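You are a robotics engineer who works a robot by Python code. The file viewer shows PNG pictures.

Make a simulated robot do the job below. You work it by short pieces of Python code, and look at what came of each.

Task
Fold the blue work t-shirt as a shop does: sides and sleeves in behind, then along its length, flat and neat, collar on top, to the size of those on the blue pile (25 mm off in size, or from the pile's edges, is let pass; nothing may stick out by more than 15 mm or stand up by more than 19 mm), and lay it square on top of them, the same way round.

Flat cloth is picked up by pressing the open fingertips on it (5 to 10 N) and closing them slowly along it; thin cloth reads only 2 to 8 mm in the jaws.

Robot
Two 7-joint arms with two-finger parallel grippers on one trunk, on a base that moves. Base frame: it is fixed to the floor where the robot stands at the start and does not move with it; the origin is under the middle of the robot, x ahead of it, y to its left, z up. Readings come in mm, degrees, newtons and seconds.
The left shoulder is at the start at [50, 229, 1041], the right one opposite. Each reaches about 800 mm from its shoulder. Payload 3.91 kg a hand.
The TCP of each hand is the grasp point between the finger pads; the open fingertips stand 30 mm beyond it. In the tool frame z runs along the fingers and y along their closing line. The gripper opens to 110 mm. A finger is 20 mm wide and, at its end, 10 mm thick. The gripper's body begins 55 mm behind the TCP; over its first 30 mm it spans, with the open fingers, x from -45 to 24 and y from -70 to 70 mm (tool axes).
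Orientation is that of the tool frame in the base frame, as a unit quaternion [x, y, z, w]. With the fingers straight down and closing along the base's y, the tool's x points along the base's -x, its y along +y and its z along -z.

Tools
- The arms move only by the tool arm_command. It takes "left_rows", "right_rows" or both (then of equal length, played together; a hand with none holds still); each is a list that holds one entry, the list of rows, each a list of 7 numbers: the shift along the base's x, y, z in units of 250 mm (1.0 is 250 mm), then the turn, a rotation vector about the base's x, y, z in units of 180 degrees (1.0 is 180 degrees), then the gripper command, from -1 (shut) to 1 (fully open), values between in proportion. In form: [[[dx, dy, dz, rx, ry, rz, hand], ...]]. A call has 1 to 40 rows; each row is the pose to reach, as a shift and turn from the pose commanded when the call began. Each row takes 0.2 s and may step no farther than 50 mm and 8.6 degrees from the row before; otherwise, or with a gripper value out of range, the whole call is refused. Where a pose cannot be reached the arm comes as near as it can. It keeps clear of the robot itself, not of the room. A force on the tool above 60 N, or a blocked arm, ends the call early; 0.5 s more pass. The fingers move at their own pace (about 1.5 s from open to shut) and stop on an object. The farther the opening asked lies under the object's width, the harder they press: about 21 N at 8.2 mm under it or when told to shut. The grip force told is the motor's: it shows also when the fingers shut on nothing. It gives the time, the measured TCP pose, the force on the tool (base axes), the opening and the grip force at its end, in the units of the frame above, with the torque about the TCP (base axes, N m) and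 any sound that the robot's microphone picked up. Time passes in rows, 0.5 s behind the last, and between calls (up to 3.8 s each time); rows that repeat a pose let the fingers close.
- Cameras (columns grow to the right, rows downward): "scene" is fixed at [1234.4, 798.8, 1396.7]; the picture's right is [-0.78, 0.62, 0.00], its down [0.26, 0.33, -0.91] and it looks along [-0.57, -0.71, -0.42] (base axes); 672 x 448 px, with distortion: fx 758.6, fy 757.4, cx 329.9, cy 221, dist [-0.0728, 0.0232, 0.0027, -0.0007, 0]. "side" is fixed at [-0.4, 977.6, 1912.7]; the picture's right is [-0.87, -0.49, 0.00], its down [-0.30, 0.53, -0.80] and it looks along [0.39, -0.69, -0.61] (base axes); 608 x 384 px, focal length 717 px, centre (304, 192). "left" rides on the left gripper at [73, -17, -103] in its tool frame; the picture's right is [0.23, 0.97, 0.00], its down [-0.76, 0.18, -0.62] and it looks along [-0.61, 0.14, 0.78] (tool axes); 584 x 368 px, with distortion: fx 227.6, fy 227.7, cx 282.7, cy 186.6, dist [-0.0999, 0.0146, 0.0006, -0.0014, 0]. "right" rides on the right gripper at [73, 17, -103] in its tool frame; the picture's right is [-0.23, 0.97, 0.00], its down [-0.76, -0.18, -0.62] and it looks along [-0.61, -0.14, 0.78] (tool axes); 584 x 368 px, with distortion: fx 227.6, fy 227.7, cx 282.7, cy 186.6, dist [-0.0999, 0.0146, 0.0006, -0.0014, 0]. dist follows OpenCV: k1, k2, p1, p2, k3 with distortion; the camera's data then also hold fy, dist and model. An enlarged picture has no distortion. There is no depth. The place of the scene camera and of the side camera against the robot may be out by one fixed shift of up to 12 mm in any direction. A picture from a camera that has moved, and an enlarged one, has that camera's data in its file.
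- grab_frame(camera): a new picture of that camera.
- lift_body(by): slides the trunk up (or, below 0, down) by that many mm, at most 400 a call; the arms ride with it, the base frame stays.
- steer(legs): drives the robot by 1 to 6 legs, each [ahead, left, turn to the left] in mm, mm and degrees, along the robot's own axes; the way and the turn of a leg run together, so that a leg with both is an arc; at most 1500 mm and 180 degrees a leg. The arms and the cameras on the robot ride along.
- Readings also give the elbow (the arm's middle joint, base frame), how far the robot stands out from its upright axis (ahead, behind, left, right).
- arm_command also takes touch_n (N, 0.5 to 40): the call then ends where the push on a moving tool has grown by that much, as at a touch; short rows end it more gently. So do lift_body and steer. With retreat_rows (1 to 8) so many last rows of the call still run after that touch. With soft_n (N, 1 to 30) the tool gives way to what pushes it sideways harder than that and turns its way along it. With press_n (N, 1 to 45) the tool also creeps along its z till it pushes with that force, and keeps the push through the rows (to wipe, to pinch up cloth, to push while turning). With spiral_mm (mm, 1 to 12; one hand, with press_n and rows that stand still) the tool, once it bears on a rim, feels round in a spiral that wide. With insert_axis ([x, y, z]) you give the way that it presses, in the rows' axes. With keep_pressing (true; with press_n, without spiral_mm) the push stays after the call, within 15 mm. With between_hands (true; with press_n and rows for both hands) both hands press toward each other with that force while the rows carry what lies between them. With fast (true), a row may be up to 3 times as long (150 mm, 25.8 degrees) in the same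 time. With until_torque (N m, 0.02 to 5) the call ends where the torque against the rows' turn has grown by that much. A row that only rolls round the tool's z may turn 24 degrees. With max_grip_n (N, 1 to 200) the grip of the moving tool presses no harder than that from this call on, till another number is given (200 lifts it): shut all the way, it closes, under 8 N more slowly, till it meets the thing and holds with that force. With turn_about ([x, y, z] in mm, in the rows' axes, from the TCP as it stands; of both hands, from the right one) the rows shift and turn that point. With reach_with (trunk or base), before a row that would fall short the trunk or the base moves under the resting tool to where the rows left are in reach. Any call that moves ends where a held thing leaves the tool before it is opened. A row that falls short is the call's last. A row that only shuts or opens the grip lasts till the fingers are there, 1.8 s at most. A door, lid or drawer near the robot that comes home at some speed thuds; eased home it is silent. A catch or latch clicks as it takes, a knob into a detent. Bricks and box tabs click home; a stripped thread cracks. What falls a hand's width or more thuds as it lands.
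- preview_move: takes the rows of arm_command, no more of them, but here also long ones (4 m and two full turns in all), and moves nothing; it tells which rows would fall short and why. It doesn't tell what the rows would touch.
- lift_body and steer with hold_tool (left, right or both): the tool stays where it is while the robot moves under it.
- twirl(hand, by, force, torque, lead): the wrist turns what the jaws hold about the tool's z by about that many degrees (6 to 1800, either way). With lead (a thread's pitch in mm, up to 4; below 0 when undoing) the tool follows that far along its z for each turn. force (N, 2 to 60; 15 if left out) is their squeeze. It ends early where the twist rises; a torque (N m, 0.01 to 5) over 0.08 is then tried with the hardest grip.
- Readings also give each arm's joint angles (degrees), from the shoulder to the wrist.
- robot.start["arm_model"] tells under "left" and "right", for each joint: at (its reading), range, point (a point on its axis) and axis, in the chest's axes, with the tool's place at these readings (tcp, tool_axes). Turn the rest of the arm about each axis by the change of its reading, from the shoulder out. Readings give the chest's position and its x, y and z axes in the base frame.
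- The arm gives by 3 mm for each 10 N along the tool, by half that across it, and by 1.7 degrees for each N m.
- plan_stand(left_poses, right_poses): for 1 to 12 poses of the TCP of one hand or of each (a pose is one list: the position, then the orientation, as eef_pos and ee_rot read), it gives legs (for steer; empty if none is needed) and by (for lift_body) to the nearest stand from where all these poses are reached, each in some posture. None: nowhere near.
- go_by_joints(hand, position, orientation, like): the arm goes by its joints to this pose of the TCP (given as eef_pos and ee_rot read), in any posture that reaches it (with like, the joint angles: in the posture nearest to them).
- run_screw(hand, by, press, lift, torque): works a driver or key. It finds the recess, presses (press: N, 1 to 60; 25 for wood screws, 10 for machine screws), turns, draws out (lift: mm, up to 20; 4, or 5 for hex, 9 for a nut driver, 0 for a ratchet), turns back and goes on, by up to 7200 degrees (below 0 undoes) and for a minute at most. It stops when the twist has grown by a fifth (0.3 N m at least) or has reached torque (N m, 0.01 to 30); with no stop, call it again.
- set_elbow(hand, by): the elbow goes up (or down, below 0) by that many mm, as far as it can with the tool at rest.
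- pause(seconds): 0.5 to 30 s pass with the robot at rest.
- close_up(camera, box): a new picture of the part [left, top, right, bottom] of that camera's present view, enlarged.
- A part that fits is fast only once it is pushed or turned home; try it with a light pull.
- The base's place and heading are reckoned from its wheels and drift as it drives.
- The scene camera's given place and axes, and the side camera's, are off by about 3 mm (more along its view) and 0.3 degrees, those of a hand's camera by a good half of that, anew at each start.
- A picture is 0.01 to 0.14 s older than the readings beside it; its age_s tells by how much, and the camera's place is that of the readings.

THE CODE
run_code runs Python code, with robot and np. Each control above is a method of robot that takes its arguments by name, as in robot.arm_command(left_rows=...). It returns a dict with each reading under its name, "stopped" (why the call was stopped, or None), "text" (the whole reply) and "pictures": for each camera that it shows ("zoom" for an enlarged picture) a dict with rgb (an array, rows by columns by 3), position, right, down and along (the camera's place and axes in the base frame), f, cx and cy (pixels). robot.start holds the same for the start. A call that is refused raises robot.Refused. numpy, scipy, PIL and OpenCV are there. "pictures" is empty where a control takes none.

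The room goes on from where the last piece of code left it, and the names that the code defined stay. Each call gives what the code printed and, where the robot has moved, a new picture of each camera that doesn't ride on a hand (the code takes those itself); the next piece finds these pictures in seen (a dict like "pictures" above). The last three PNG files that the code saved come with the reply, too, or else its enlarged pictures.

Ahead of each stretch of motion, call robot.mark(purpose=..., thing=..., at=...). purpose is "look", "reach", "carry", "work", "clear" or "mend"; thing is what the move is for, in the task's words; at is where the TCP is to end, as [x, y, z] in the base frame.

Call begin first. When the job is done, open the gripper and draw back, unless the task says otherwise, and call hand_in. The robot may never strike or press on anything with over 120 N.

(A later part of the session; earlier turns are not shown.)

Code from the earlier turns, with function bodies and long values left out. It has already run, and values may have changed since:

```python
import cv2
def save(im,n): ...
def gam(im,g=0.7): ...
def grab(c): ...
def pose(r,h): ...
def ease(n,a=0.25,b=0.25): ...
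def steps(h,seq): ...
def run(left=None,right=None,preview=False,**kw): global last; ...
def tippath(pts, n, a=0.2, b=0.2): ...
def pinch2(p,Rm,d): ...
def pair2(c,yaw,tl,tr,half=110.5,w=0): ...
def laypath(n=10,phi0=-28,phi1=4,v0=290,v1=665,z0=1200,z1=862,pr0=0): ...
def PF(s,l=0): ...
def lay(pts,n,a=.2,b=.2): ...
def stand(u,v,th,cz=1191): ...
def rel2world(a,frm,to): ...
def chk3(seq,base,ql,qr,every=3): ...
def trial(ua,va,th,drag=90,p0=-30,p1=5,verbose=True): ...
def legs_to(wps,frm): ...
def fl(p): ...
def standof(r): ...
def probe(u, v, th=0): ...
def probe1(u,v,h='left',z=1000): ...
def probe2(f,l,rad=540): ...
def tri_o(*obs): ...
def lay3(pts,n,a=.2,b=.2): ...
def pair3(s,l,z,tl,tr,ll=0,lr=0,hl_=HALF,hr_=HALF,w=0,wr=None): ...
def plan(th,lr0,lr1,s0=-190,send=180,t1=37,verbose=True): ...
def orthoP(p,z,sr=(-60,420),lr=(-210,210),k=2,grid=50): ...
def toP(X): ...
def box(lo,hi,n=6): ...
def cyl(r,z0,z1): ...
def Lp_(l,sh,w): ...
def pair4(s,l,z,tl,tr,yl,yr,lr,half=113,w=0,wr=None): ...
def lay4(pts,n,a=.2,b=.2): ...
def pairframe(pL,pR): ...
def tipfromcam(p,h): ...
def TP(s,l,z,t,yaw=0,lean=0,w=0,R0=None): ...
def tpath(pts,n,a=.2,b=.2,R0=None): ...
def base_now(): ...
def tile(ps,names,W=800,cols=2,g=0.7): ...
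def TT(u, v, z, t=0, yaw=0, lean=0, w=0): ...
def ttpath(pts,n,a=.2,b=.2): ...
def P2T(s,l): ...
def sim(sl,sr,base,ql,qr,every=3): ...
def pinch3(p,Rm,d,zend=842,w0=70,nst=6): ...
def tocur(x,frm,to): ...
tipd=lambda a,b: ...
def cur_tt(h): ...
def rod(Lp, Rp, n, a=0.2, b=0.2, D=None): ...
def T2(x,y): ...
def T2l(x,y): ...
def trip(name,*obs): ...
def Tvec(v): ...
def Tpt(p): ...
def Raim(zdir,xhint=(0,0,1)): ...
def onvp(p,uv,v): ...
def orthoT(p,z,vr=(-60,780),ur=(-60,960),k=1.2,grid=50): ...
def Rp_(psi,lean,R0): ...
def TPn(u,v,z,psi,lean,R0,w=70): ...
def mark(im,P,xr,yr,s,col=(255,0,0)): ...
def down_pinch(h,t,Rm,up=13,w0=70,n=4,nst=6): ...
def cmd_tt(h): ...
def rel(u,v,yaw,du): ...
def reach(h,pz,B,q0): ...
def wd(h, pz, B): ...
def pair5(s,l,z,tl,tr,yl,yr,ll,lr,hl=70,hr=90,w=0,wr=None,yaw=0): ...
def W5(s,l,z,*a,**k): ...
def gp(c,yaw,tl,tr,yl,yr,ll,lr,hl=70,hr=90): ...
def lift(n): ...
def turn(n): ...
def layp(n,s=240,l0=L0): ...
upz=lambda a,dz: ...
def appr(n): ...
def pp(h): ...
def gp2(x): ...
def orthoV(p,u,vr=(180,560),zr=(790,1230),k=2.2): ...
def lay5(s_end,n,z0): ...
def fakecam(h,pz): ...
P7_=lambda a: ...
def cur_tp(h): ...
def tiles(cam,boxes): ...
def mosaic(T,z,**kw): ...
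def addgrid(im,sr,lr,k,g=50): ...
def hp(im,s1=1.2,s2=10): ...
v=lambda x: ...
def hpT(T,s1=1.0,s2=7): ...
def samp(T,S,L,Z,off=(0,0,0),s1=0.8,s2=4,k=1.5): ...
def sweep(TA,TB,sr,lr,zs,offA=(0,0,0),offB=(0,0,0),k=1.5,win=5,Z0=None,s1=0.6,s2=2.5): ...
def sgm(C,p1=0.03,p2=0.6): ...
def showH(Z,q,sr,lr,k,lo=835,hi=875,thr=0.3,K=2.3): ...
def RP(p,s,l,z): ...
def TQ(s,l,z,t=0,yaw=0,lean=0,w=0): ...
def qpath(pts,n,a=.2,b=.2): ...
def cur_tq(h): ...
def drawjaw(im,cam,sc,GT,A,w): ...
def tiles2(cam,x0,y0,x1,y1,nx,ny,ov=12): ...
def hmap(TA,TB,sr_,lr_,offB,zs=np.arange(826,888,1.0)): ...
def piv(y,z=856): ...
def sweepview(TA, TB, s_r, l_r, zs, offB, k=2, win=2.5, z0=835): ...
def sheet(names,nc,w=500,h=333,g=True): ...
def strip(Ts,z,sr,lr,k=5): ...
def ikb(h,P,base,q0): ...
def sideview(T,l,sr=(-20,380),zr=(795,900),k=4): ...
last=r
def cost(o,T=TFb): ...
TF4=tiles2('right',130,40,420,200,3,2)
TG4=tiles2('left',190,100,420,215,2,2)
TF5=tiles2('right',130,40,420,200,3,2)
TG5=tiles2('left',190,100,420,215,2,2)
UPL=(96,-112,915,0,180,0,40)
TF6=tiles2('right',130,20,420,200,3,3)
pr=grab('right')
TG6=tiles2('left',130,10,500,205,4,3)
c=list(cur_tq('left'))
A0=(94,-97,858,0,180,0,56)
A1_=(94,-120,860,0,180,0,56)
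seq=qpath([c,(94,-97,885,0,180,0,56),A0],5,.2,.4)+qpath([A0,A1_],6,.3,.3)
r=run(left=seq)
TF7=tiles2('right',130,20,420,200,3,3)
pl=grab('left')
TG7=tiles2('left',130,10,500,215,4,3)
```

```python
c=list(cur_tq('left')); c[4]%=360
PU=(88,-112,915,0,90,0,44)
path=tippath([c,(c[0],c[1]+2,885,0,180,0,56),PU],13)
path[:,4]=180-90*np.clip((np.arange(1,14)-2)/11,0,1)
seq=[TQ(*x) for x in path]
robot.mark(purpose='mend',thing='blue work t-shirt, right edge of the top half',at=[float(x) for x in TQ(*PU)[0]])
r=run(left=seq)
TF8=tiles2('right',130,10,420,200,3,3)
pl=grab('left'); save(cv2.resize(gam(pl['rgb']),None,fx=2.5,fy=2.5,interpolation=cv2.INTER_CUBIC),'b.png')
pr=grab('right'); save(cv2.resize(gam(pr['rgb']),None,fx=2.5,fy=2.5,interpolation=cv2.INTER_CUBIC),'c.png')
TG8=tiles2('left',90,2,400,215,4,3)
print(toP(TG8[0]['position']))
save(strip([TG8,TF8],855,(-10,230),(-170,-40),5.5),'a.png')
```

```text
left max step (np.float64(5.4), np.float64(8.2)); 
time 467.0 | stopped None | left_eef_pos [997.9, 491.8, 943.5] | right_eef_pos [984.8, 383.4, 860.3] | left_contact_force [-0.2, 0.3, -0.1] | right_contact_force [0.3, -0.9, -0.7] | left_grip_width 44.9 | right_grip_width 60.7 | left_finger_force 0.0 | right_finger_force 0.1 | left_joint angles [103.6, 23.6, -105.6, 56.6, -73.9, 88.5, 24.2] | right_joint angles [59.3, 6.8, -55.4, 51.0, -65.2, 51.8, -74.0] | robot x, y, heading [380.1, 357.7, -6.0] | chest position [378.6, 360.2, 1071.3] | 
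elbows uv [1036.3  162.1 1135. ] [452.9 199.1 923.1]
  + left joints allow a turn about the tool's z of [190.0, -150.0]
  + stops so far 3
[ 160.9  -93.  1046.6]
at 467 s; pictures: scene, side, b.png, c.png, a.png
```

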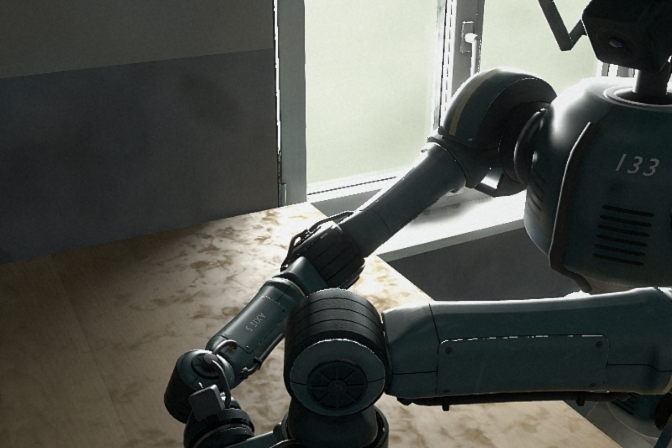

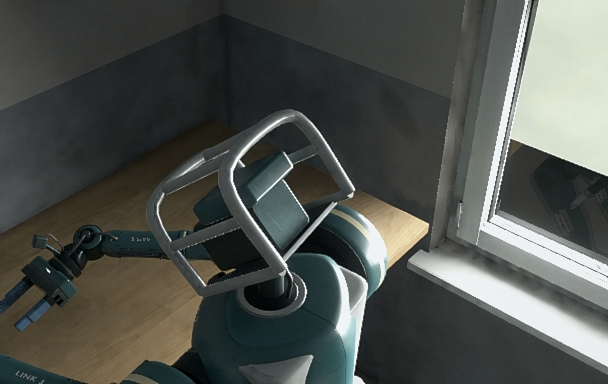

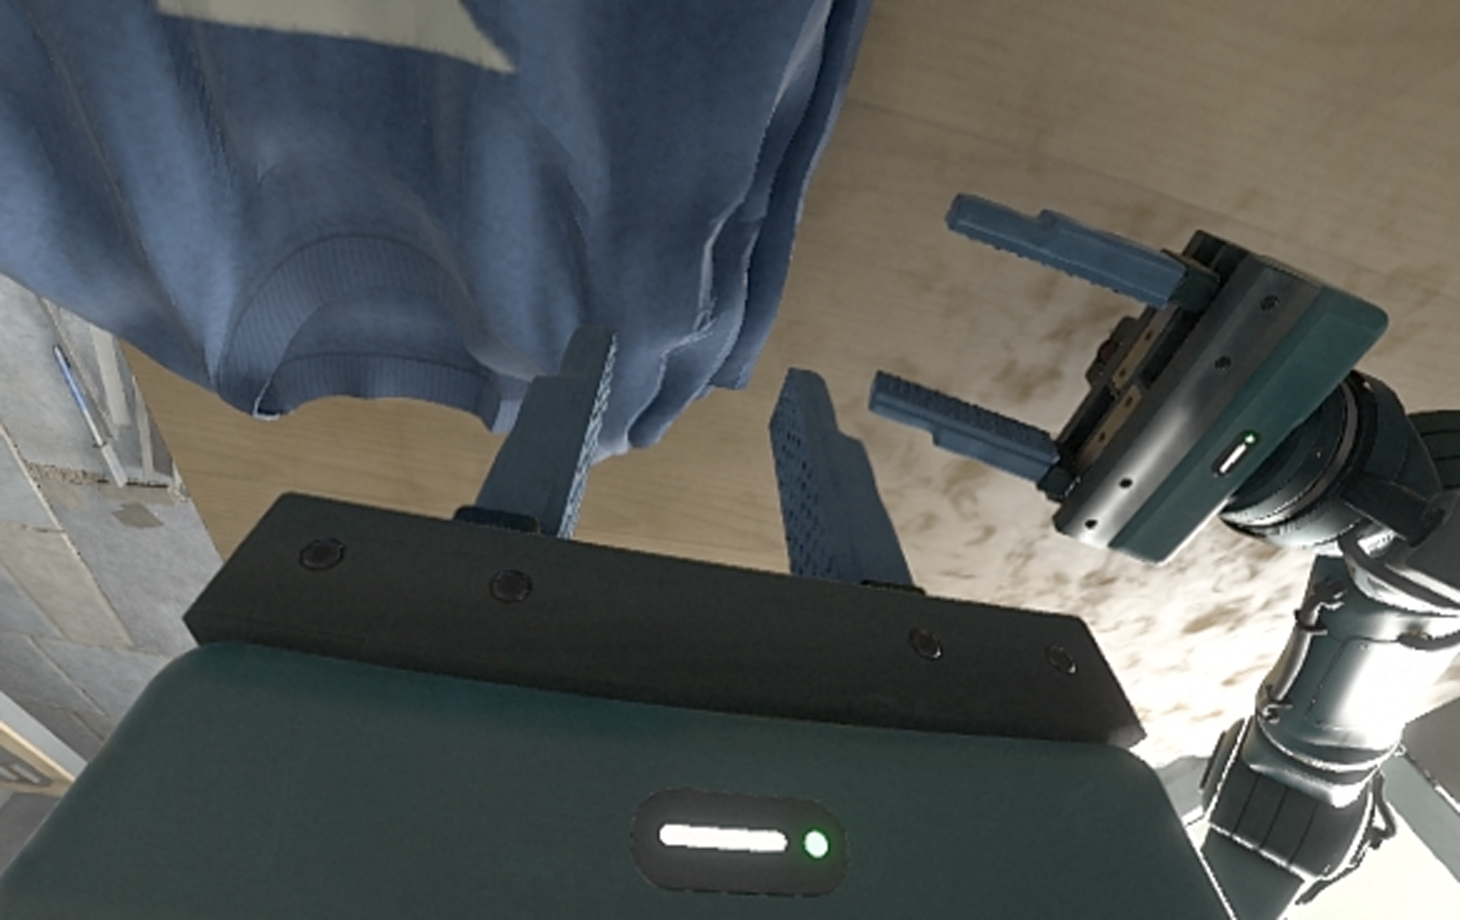

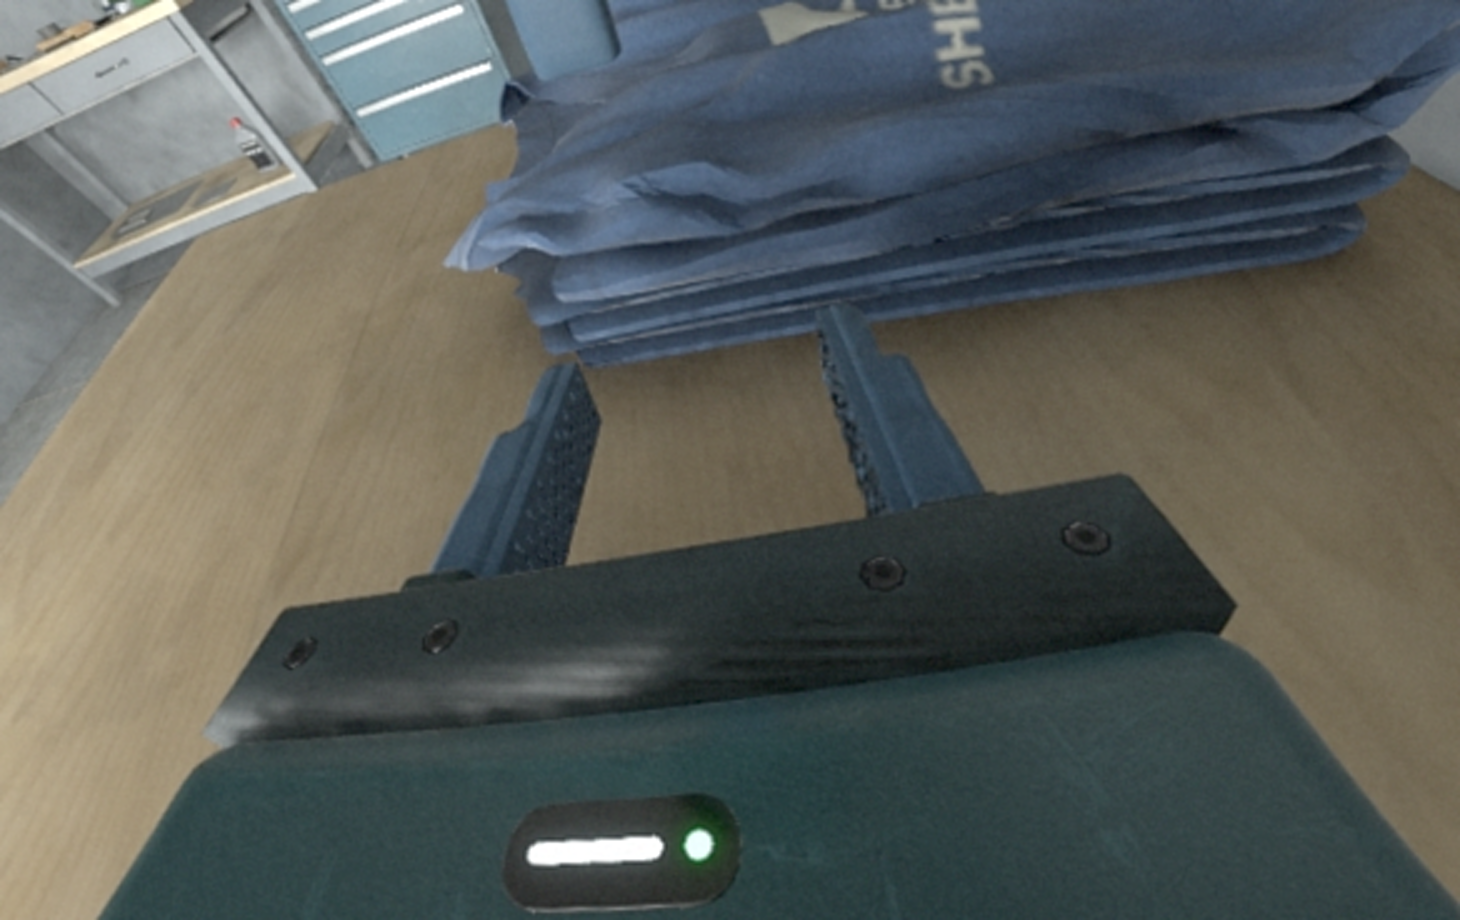

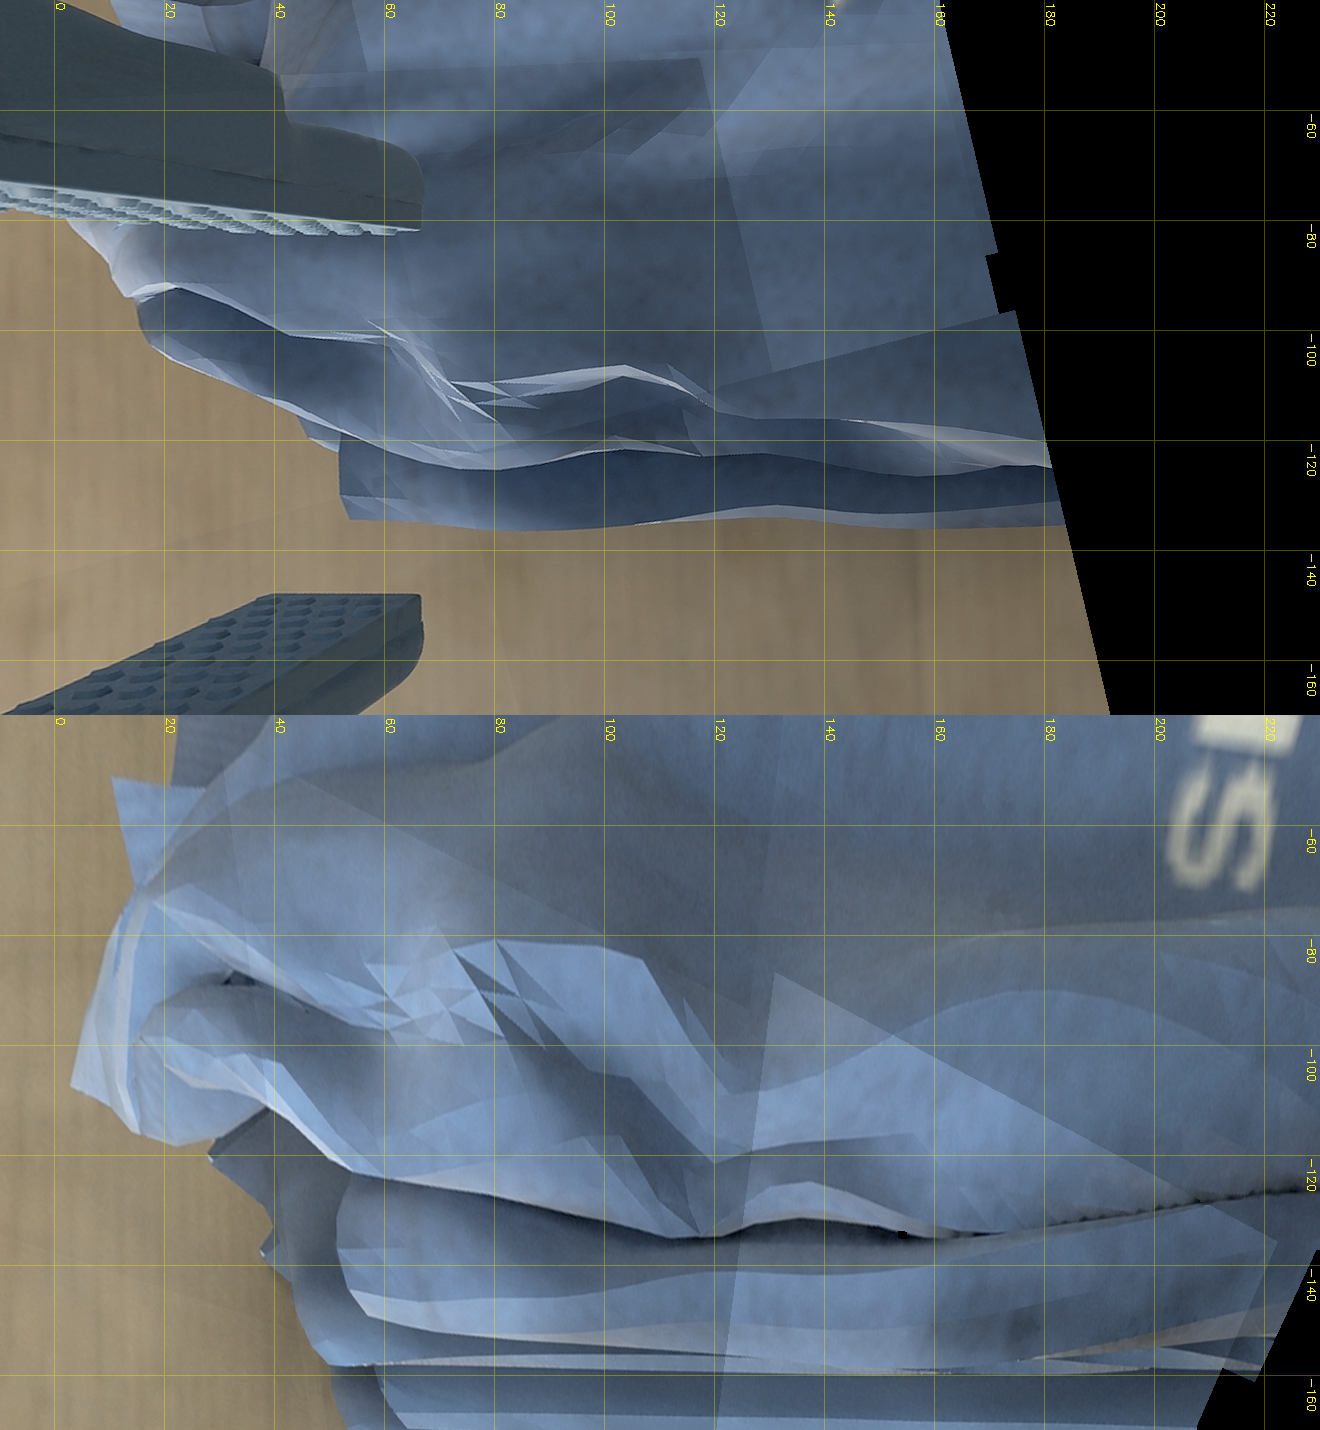

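```python
TF8b=tiles2('right',190,2,480,110,3,2)
TG8b=tiles2('left',2,2,340,190,4,3)
save(strip([TG8b,TF8b],860,(-10,260),(-150,60),3.8),'a.png')
```

```text
at 467 s; pictures: a.png
```

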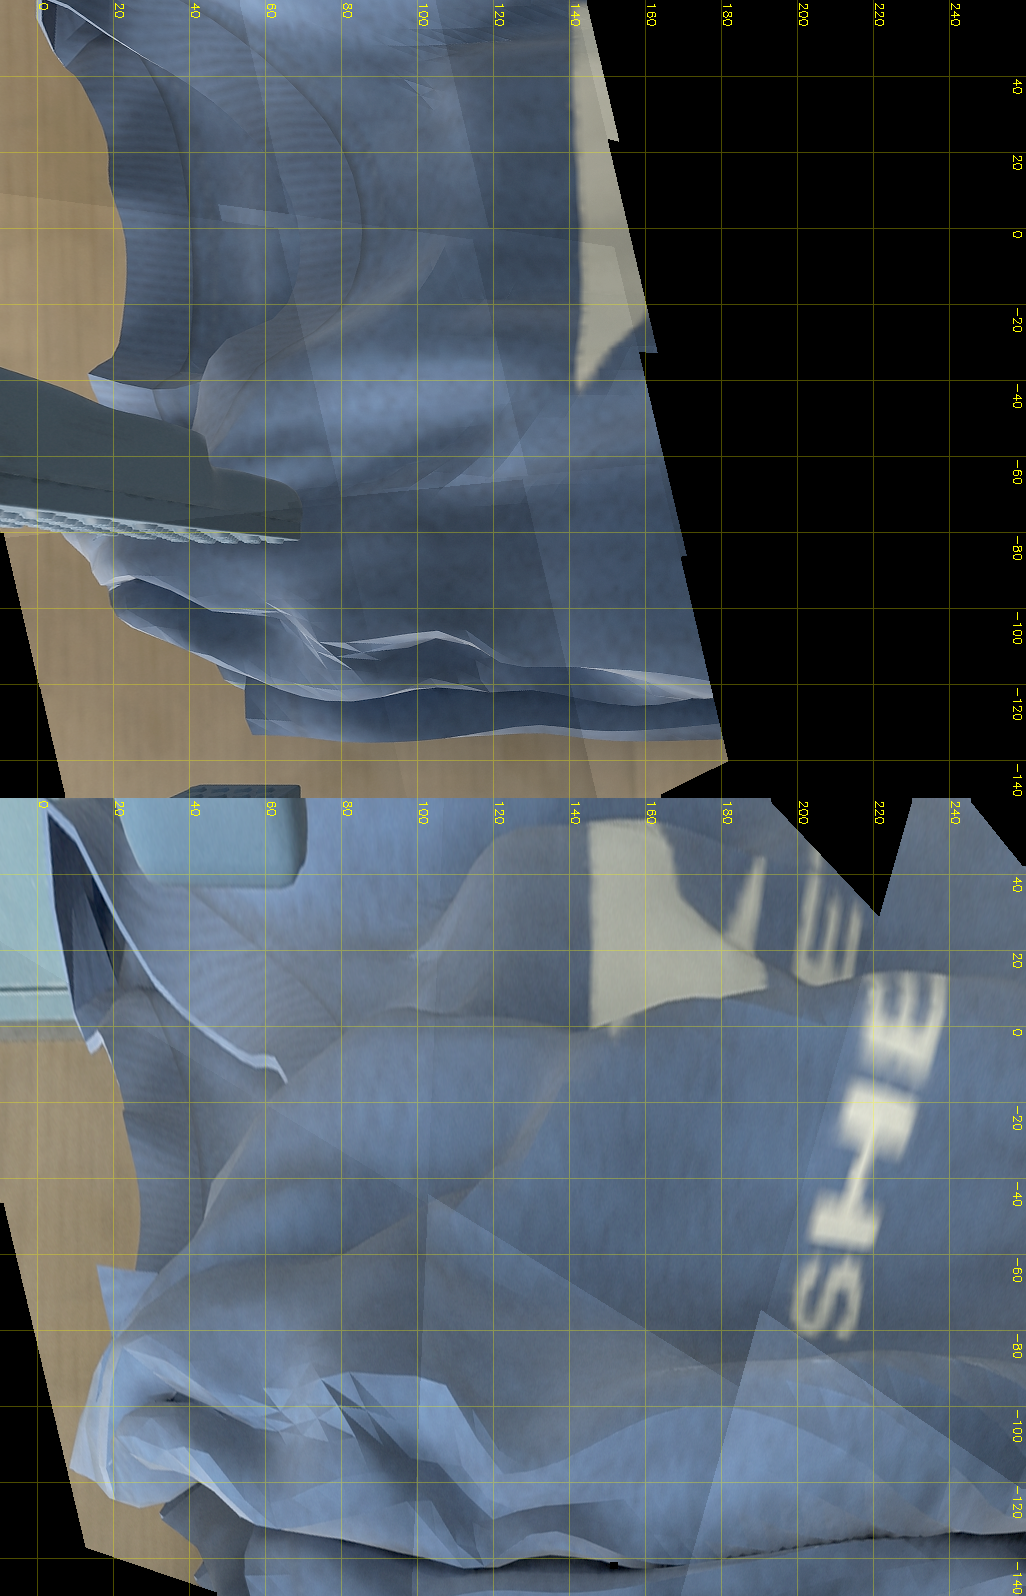

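```python
cl=list(cur_tq('left')); cr=list(cur_tq('right')); cr[4]%=360
LO=(125,-60,975,0,90,0,80)
RG0=(36,-150,866,0,90,70,36)
n=13
rp=tippath([cr,(70,-182,880,0,135,71,48),RG0],n); rp[:,4]=180-90*np.clip(ease(n,.12,.12),0,1); rp=[TQ(*x) for x in rp]
lp=qpath([cl,LO],6)+[TQ(*LO)]*(n-6)
t=run(left=lp,right=rp,preview=True)
print([round(min((P[0]+P[1]@np.array([x,y,z]))[2] for x in(-45,24) for y in(-70,70) for z in(-55,-85))) for P in rp], np.round(toP(fakecam('right',rp[-1])['position'])))
if 'short' not in t and steps('right',rp)[1]<8.6:
    robot.mark(purpose='mend',thing='blue work t-shirt, corner of the right shoulder',at=[float(x) for x in TQ(*RG0)[0]])
    r=run(left=lp,right=rp)
    pl=grab('left'); save(cv2.resize(gam(pl['rgb']),None,fx=2.5,fy=2.5,interpolation=cv2.INTER_CUBIC),'b.png')
    pr=grab('right'); save(cv2.resize(np.rot90(gam(pr['rgb']),-1).copy(),None,fx=2.5,fy=2.5,interpolation=cv2.INTER_CUBIC),'c.png')
```

```text
left max step (np.float64(18.1), np.float64(0.0)); right max step (np.float64(10.2), np.float64(7.8)); every row is in reach
[833, 831, 832, 833, 833, 832, 830, 829, 829, 828, 828, 829, 829] [ 109. -281.  896.]
left max step (np.float64(18.1), np.float64(0.0)); right max step (np.float64(10.2), np.float64(7.8)); 
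time 470.0 | stopped None | left_eef_pos [1046.0, 533.6, 1003.4] | right_eef_pos [931.3, 437.6, 876.6] | left_contact_force [-0.7, 0.3, -0.6] | right_contact_force [0.3, -1.1, -0.6] | left_grip_width 80.3 | right_grip_width 37.7 | left_finger_force 0.0 | right_finger_force 0.1 | left_joint angles [104.2, 11.5, -104.7, 21.3, -73.9, 98.5, 2.2] | right_joint angles [65.7, 12.3, -75.3, 70.0, -62.4, 34.3, 32.0] | robot x, y, heading [380.1, 357.7, -6.0] | chest position [378.6, 360.2, 1071.3] | 
elbows uv [ 975.   181.9 1141.8] [426.3 210.1 950.1]
  + left joints allow a turn about the tool's z of [170.0, -170.0]
  + right joints allow a turn about the tool's z of [210.0, -210.0]
  + stops so far 3
at 470 s; pictures: scene, side, b.png, c.png
```

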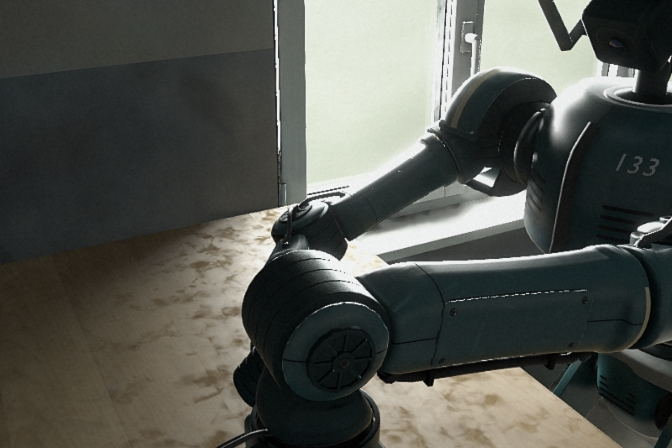

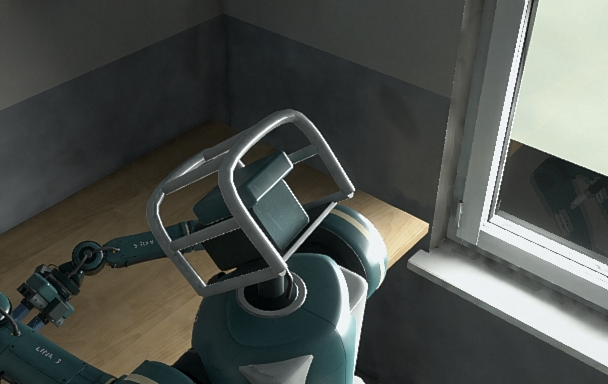

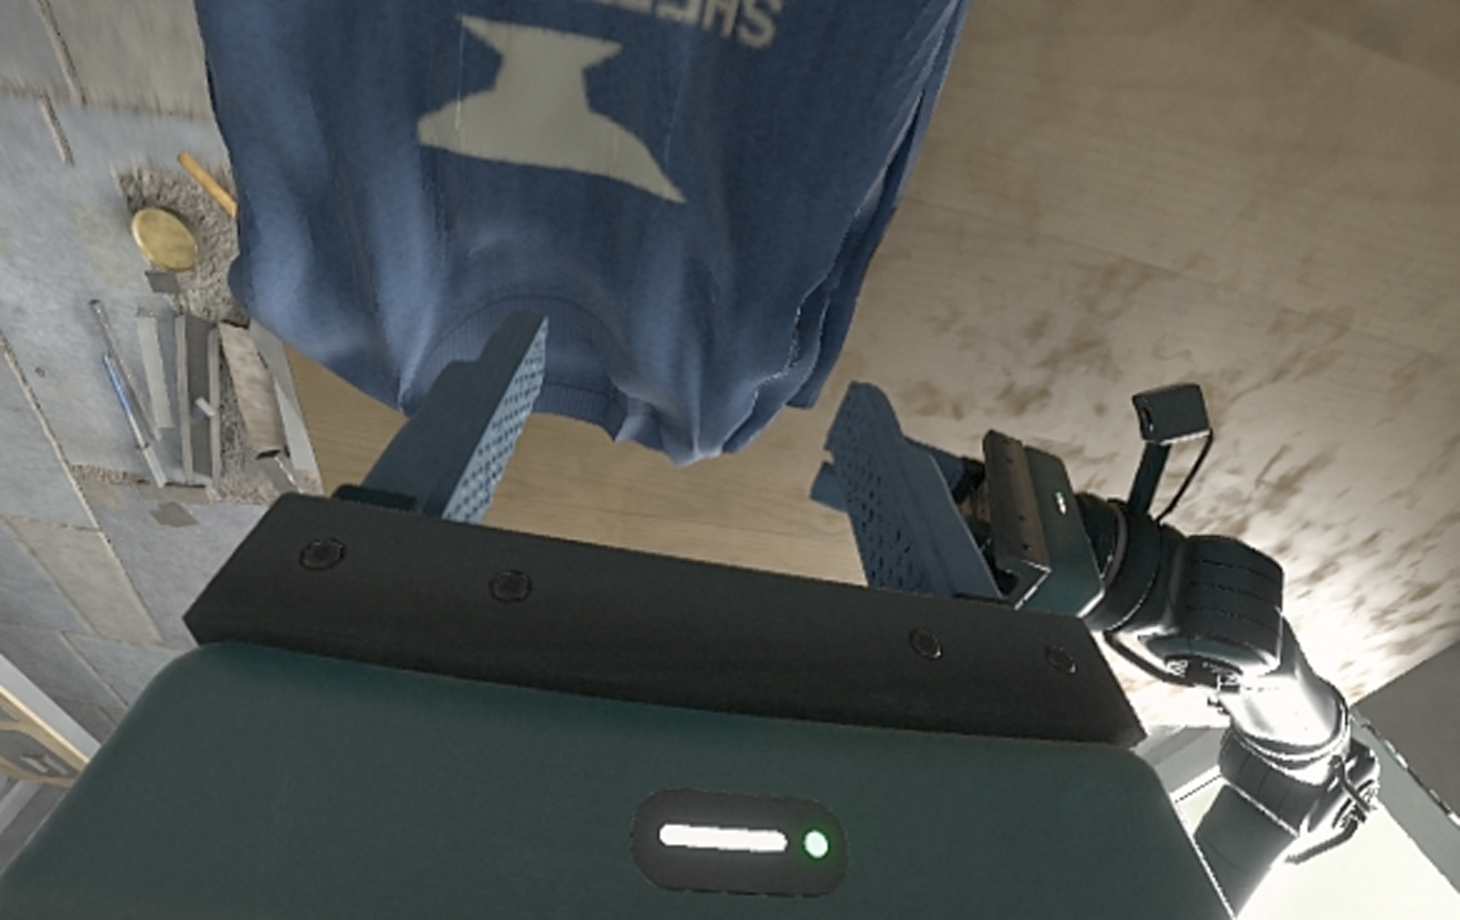

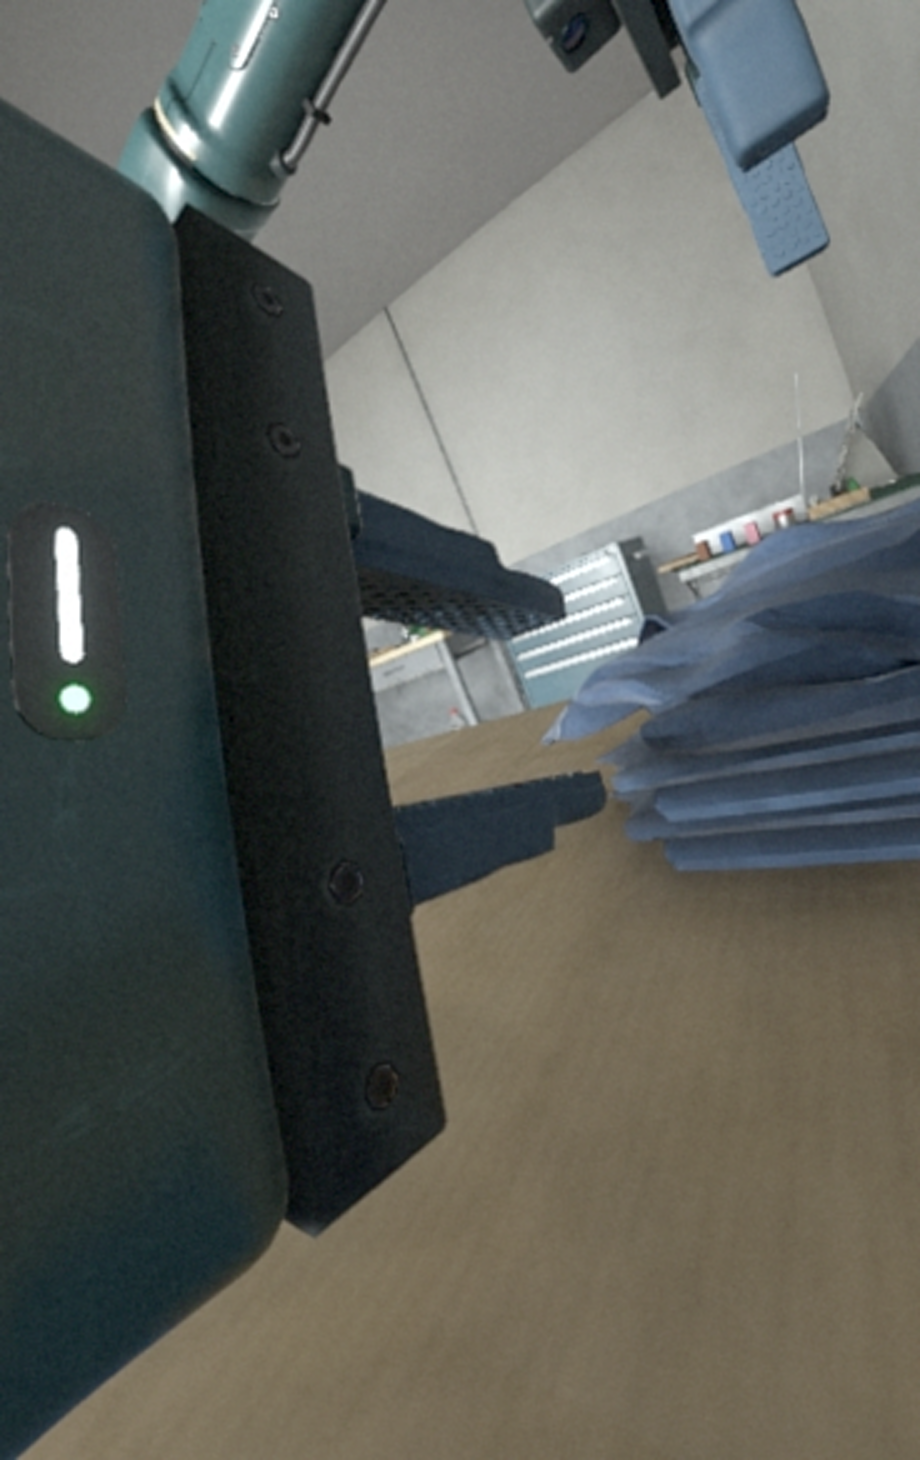

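```python
TH0=tiles2('right',195,2,350,175,2,3)
a=sideview(TH0,-115,sr=(-30,150),zr=(815,905),k=7)
save(a,'a.png')
P=pose(last,'right'); tp_=P[0]+30*P[1][:,2]; cam=toP(TH0[0]['position']); print(cam)
for sg in(1,-1):
    X=toP(tp_+sg*18.85*P[1][:,1]+10*P[1][:,0]); k_=(-115-cam[1])/(X[1]-cam[1]); print(np.round(X,1),np.round(cam+(X-cam)*k_,1))
TG9=tiles2('left',85,2,390,190,4,3)
S2_,L2_,Z2_,Q2_=hmap(hpT(TG8+TG8b),hpT(TG9),(0,175),(-145,150),(0,0,0),zs=np.arange(832,892,1.0))
save(showH(Z2_,Q2_,(0,175),(-145,150),1.5,lo=840,hi=880,thr=0.45,K=4),'b.png')
```

```text
[ 108.7 -280.   895.2]
[  45.8 -156.1  848.7] [  24.9 -115.   833.2]
[  45.8 -143.3  884.1] [  32.9 -115.   881.8]
at 470 s; pictures: a.png, b.png
```

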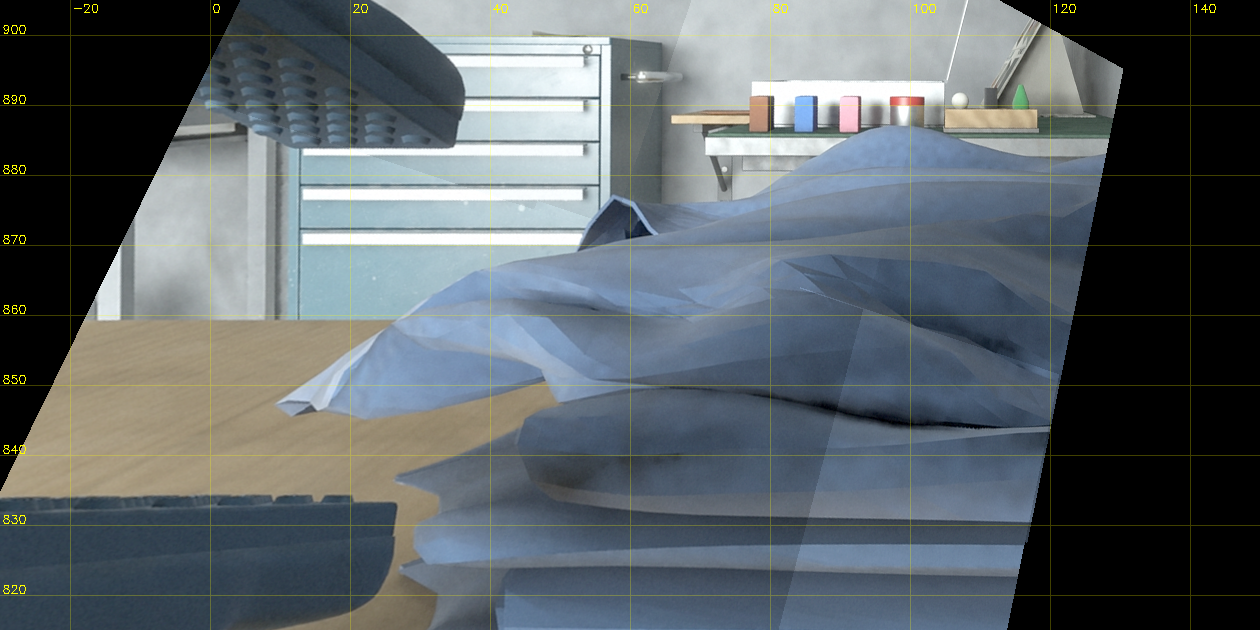

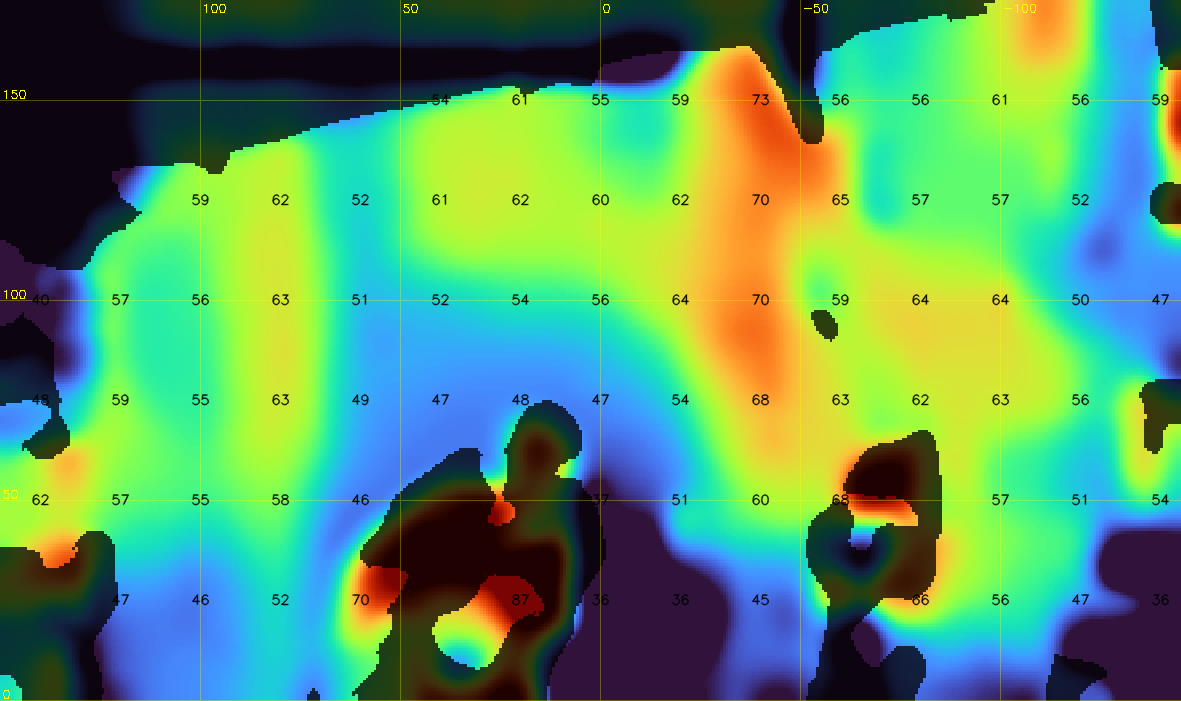

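```python
G1=(35,-94,866,0,90,70,37)
seq=qpath([RG0[:6]+(37,),G1],6,.3,.4)
robot.mark(purpose='mend',thing='blue work t-shirt, corner of the right shoulder',at=[float(x) for x in TQ(*G1)[0]])
r=run(right=seq)
TH1=tiles2('right',215,40,345,175,2,2)
save(sideview(TH1,-105,sr=(-30,120),zr=(815,905),k=7),'a.png')
z=robot.close_up(camera='left',box=[235,100,395,200])['pictures']['zoom']
save(cv2.resize(gam(z['rgb']),None,fx=2,fy=2,interpolation=cv2.INTER_CUBIC),'b.png')
```

```text
right max step (np.float64(14.2), np.float64(0.0)); 
time 471.5 | stopped None | left_eef_pos [1046.0, 533.6, 1003.3] | right_eef_pos [942.8, 492.0, 875.9] | left_contact_force [-0.6, 0.3, -0.4] | right_contact_force [0.1, -1.3, -0.6] | left_grip_width 80.3 | right_grip_width 37.7 | left_finger_force 0.1 | right_finger_force 0.0 | left_joint angles [104.2, 11.5, -104.7, 21.3, -73.9, 98.5, 2.2] | right_joint angles [66.8, 2.0, -75.6, 59.3, -62.6, 33.8, 30.5] | robot x, y, heading [380.1, 357.7, -6.0] | chest position [378.6, 360.2, 1071.3] | 
elbows uv [ 974.  182. 1142.] [482.7 211.5 954.1]
  + right joints allow a turn about the tool's z of [200.0, -200.0]
  + stops so far 3
at 472 s; pictures: scene, side, a.png, b.png
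```

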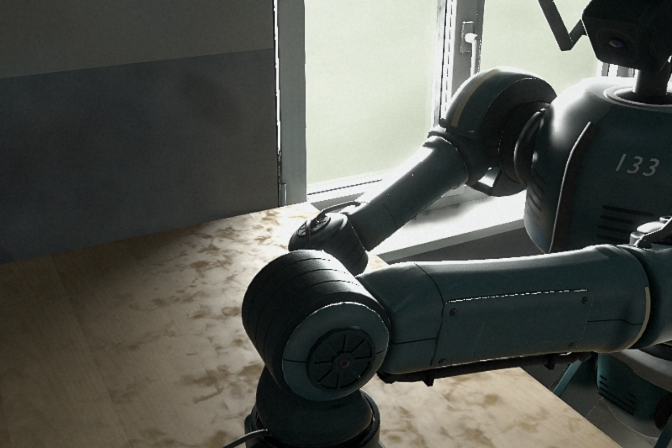

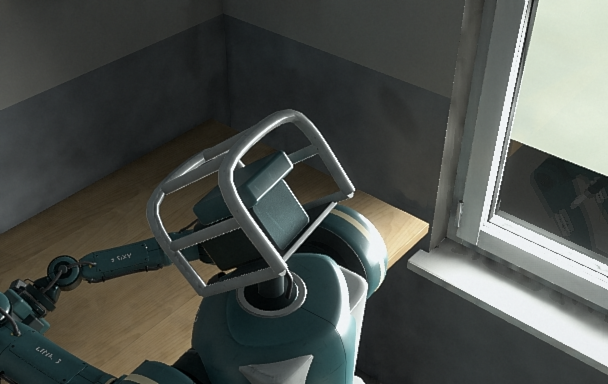

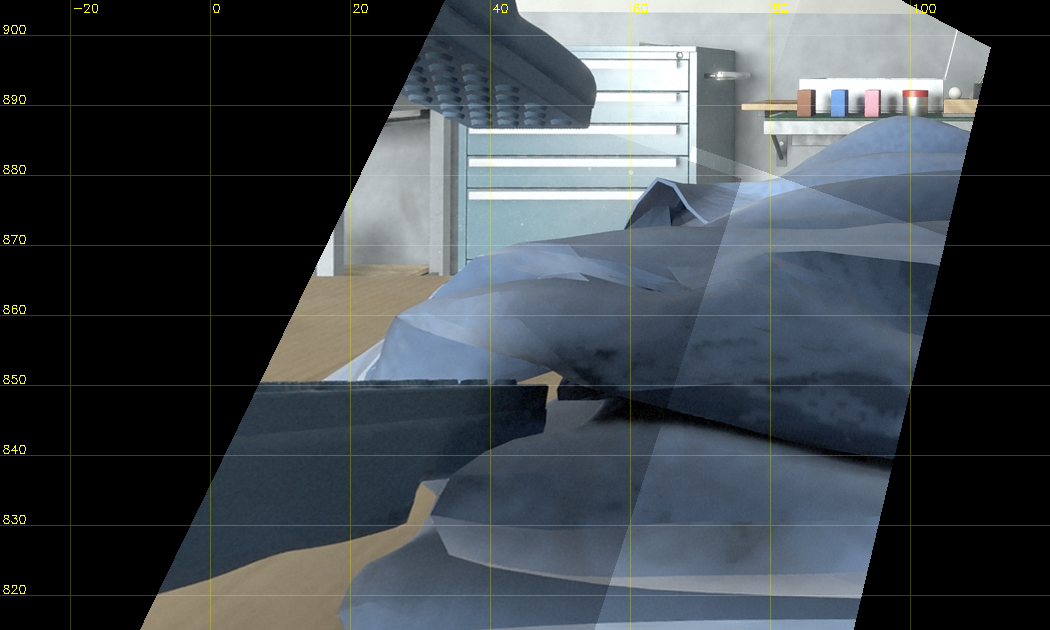

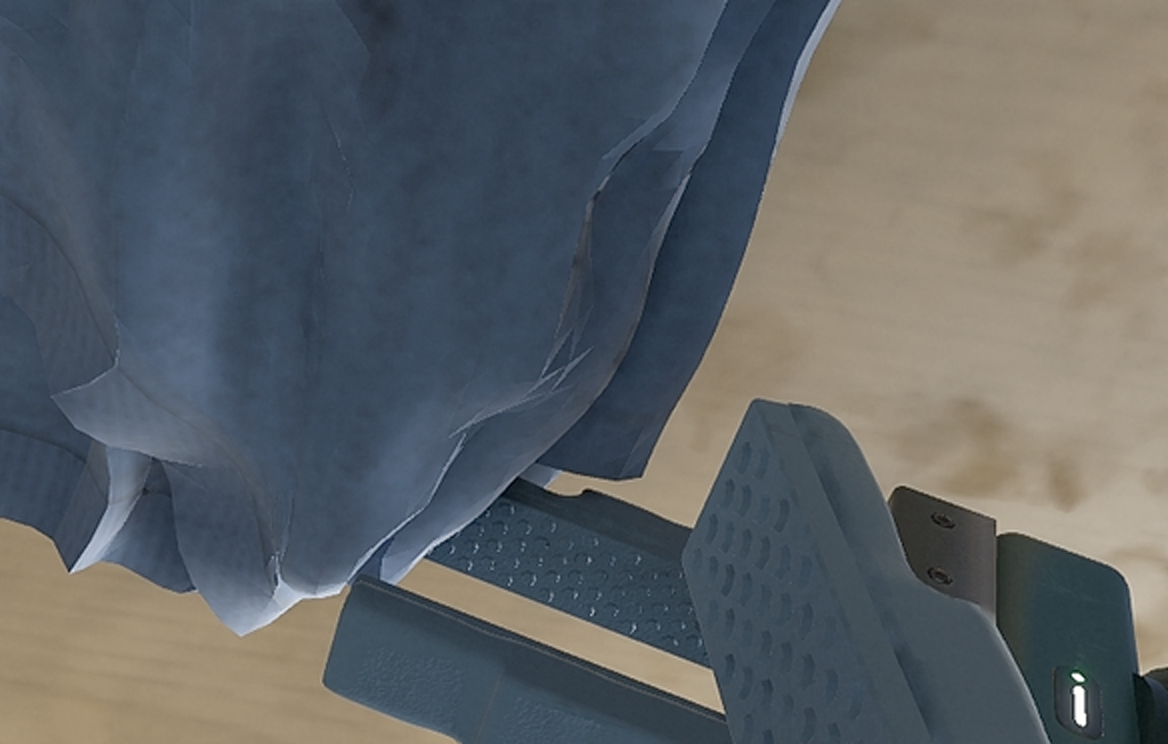

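```python
seq=[TQ(35,-90,866,0,90,70,37),TQ(35,-87,865.5,0,90,70,37),TQ(35,-87,864,0,90,70,26),TQ(35,-87,862.5,0,90,70,14),TQ(35,-87,861,0,90,70,0),TQ(35,-87,861,0,90,70,0)]
G2=(33,-109,861,0,90,70,0)
seq+=qpath([(35,-87,861,0,90,70,0),G2],5,.3,.3)
robot.mark(purpose='mend',thing='blue work t-shirt, draw the right shoulder out over the hem',at=[float(x) for x in TQ(*G2)[0]])
r=run(right=seq)
TG10=tiles2('left',85,2,390,190,4,3)
sr=(-20,220); lr=(-170,30)
save(np.hstack([addgrid(gam(mosaic(T,855,sr=sr,lr=lr,k=4)),sr,lr,4,g=20) for T in (TG9,TG10)]),'a.png')
TH2=tiles2('right',195,2,350,175,2,3)
save(sideview(TH2,-125,sr=(-30,130),zr=(815,905),k=7),'b.png')
```

```text
right max step (np.float64(6.0), 0); 
time 474.3 | stopped None | left_eef_pos [1046.0, 533.6, 1003.3] | right_eef_pos [938.0, 477.8, 871.0] | left_contact_force [-0.5, 0.0, -0.3] | right_contact_force [0.4, -0.9, -0.8] | left_grip_width 80.3 | right_grip_width 5.3 | left_finger_force 0.1 | right_finger_force 3.0 | left_joint angles [104.2, 11.5, -104.7, 21.3, -73.9, 98.5, 2.2] | right_joint angles [66.0, 4.9, -75.7, 62.5, -62.6, 33.6, 30.6] | robot x, y, heading [380.1, 357.7, -6.0] | chest position [378.6, 360.2, 1071.3] | 
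elbows uv [ 975.   182.2 1142.1] [467.5 211.2 950.1]
  + right joints allow a turn about the tool's z of [210.0, -200.0]
  + stops so far 3
at 474 s; pictures: scene, side, a.png, b.png
```

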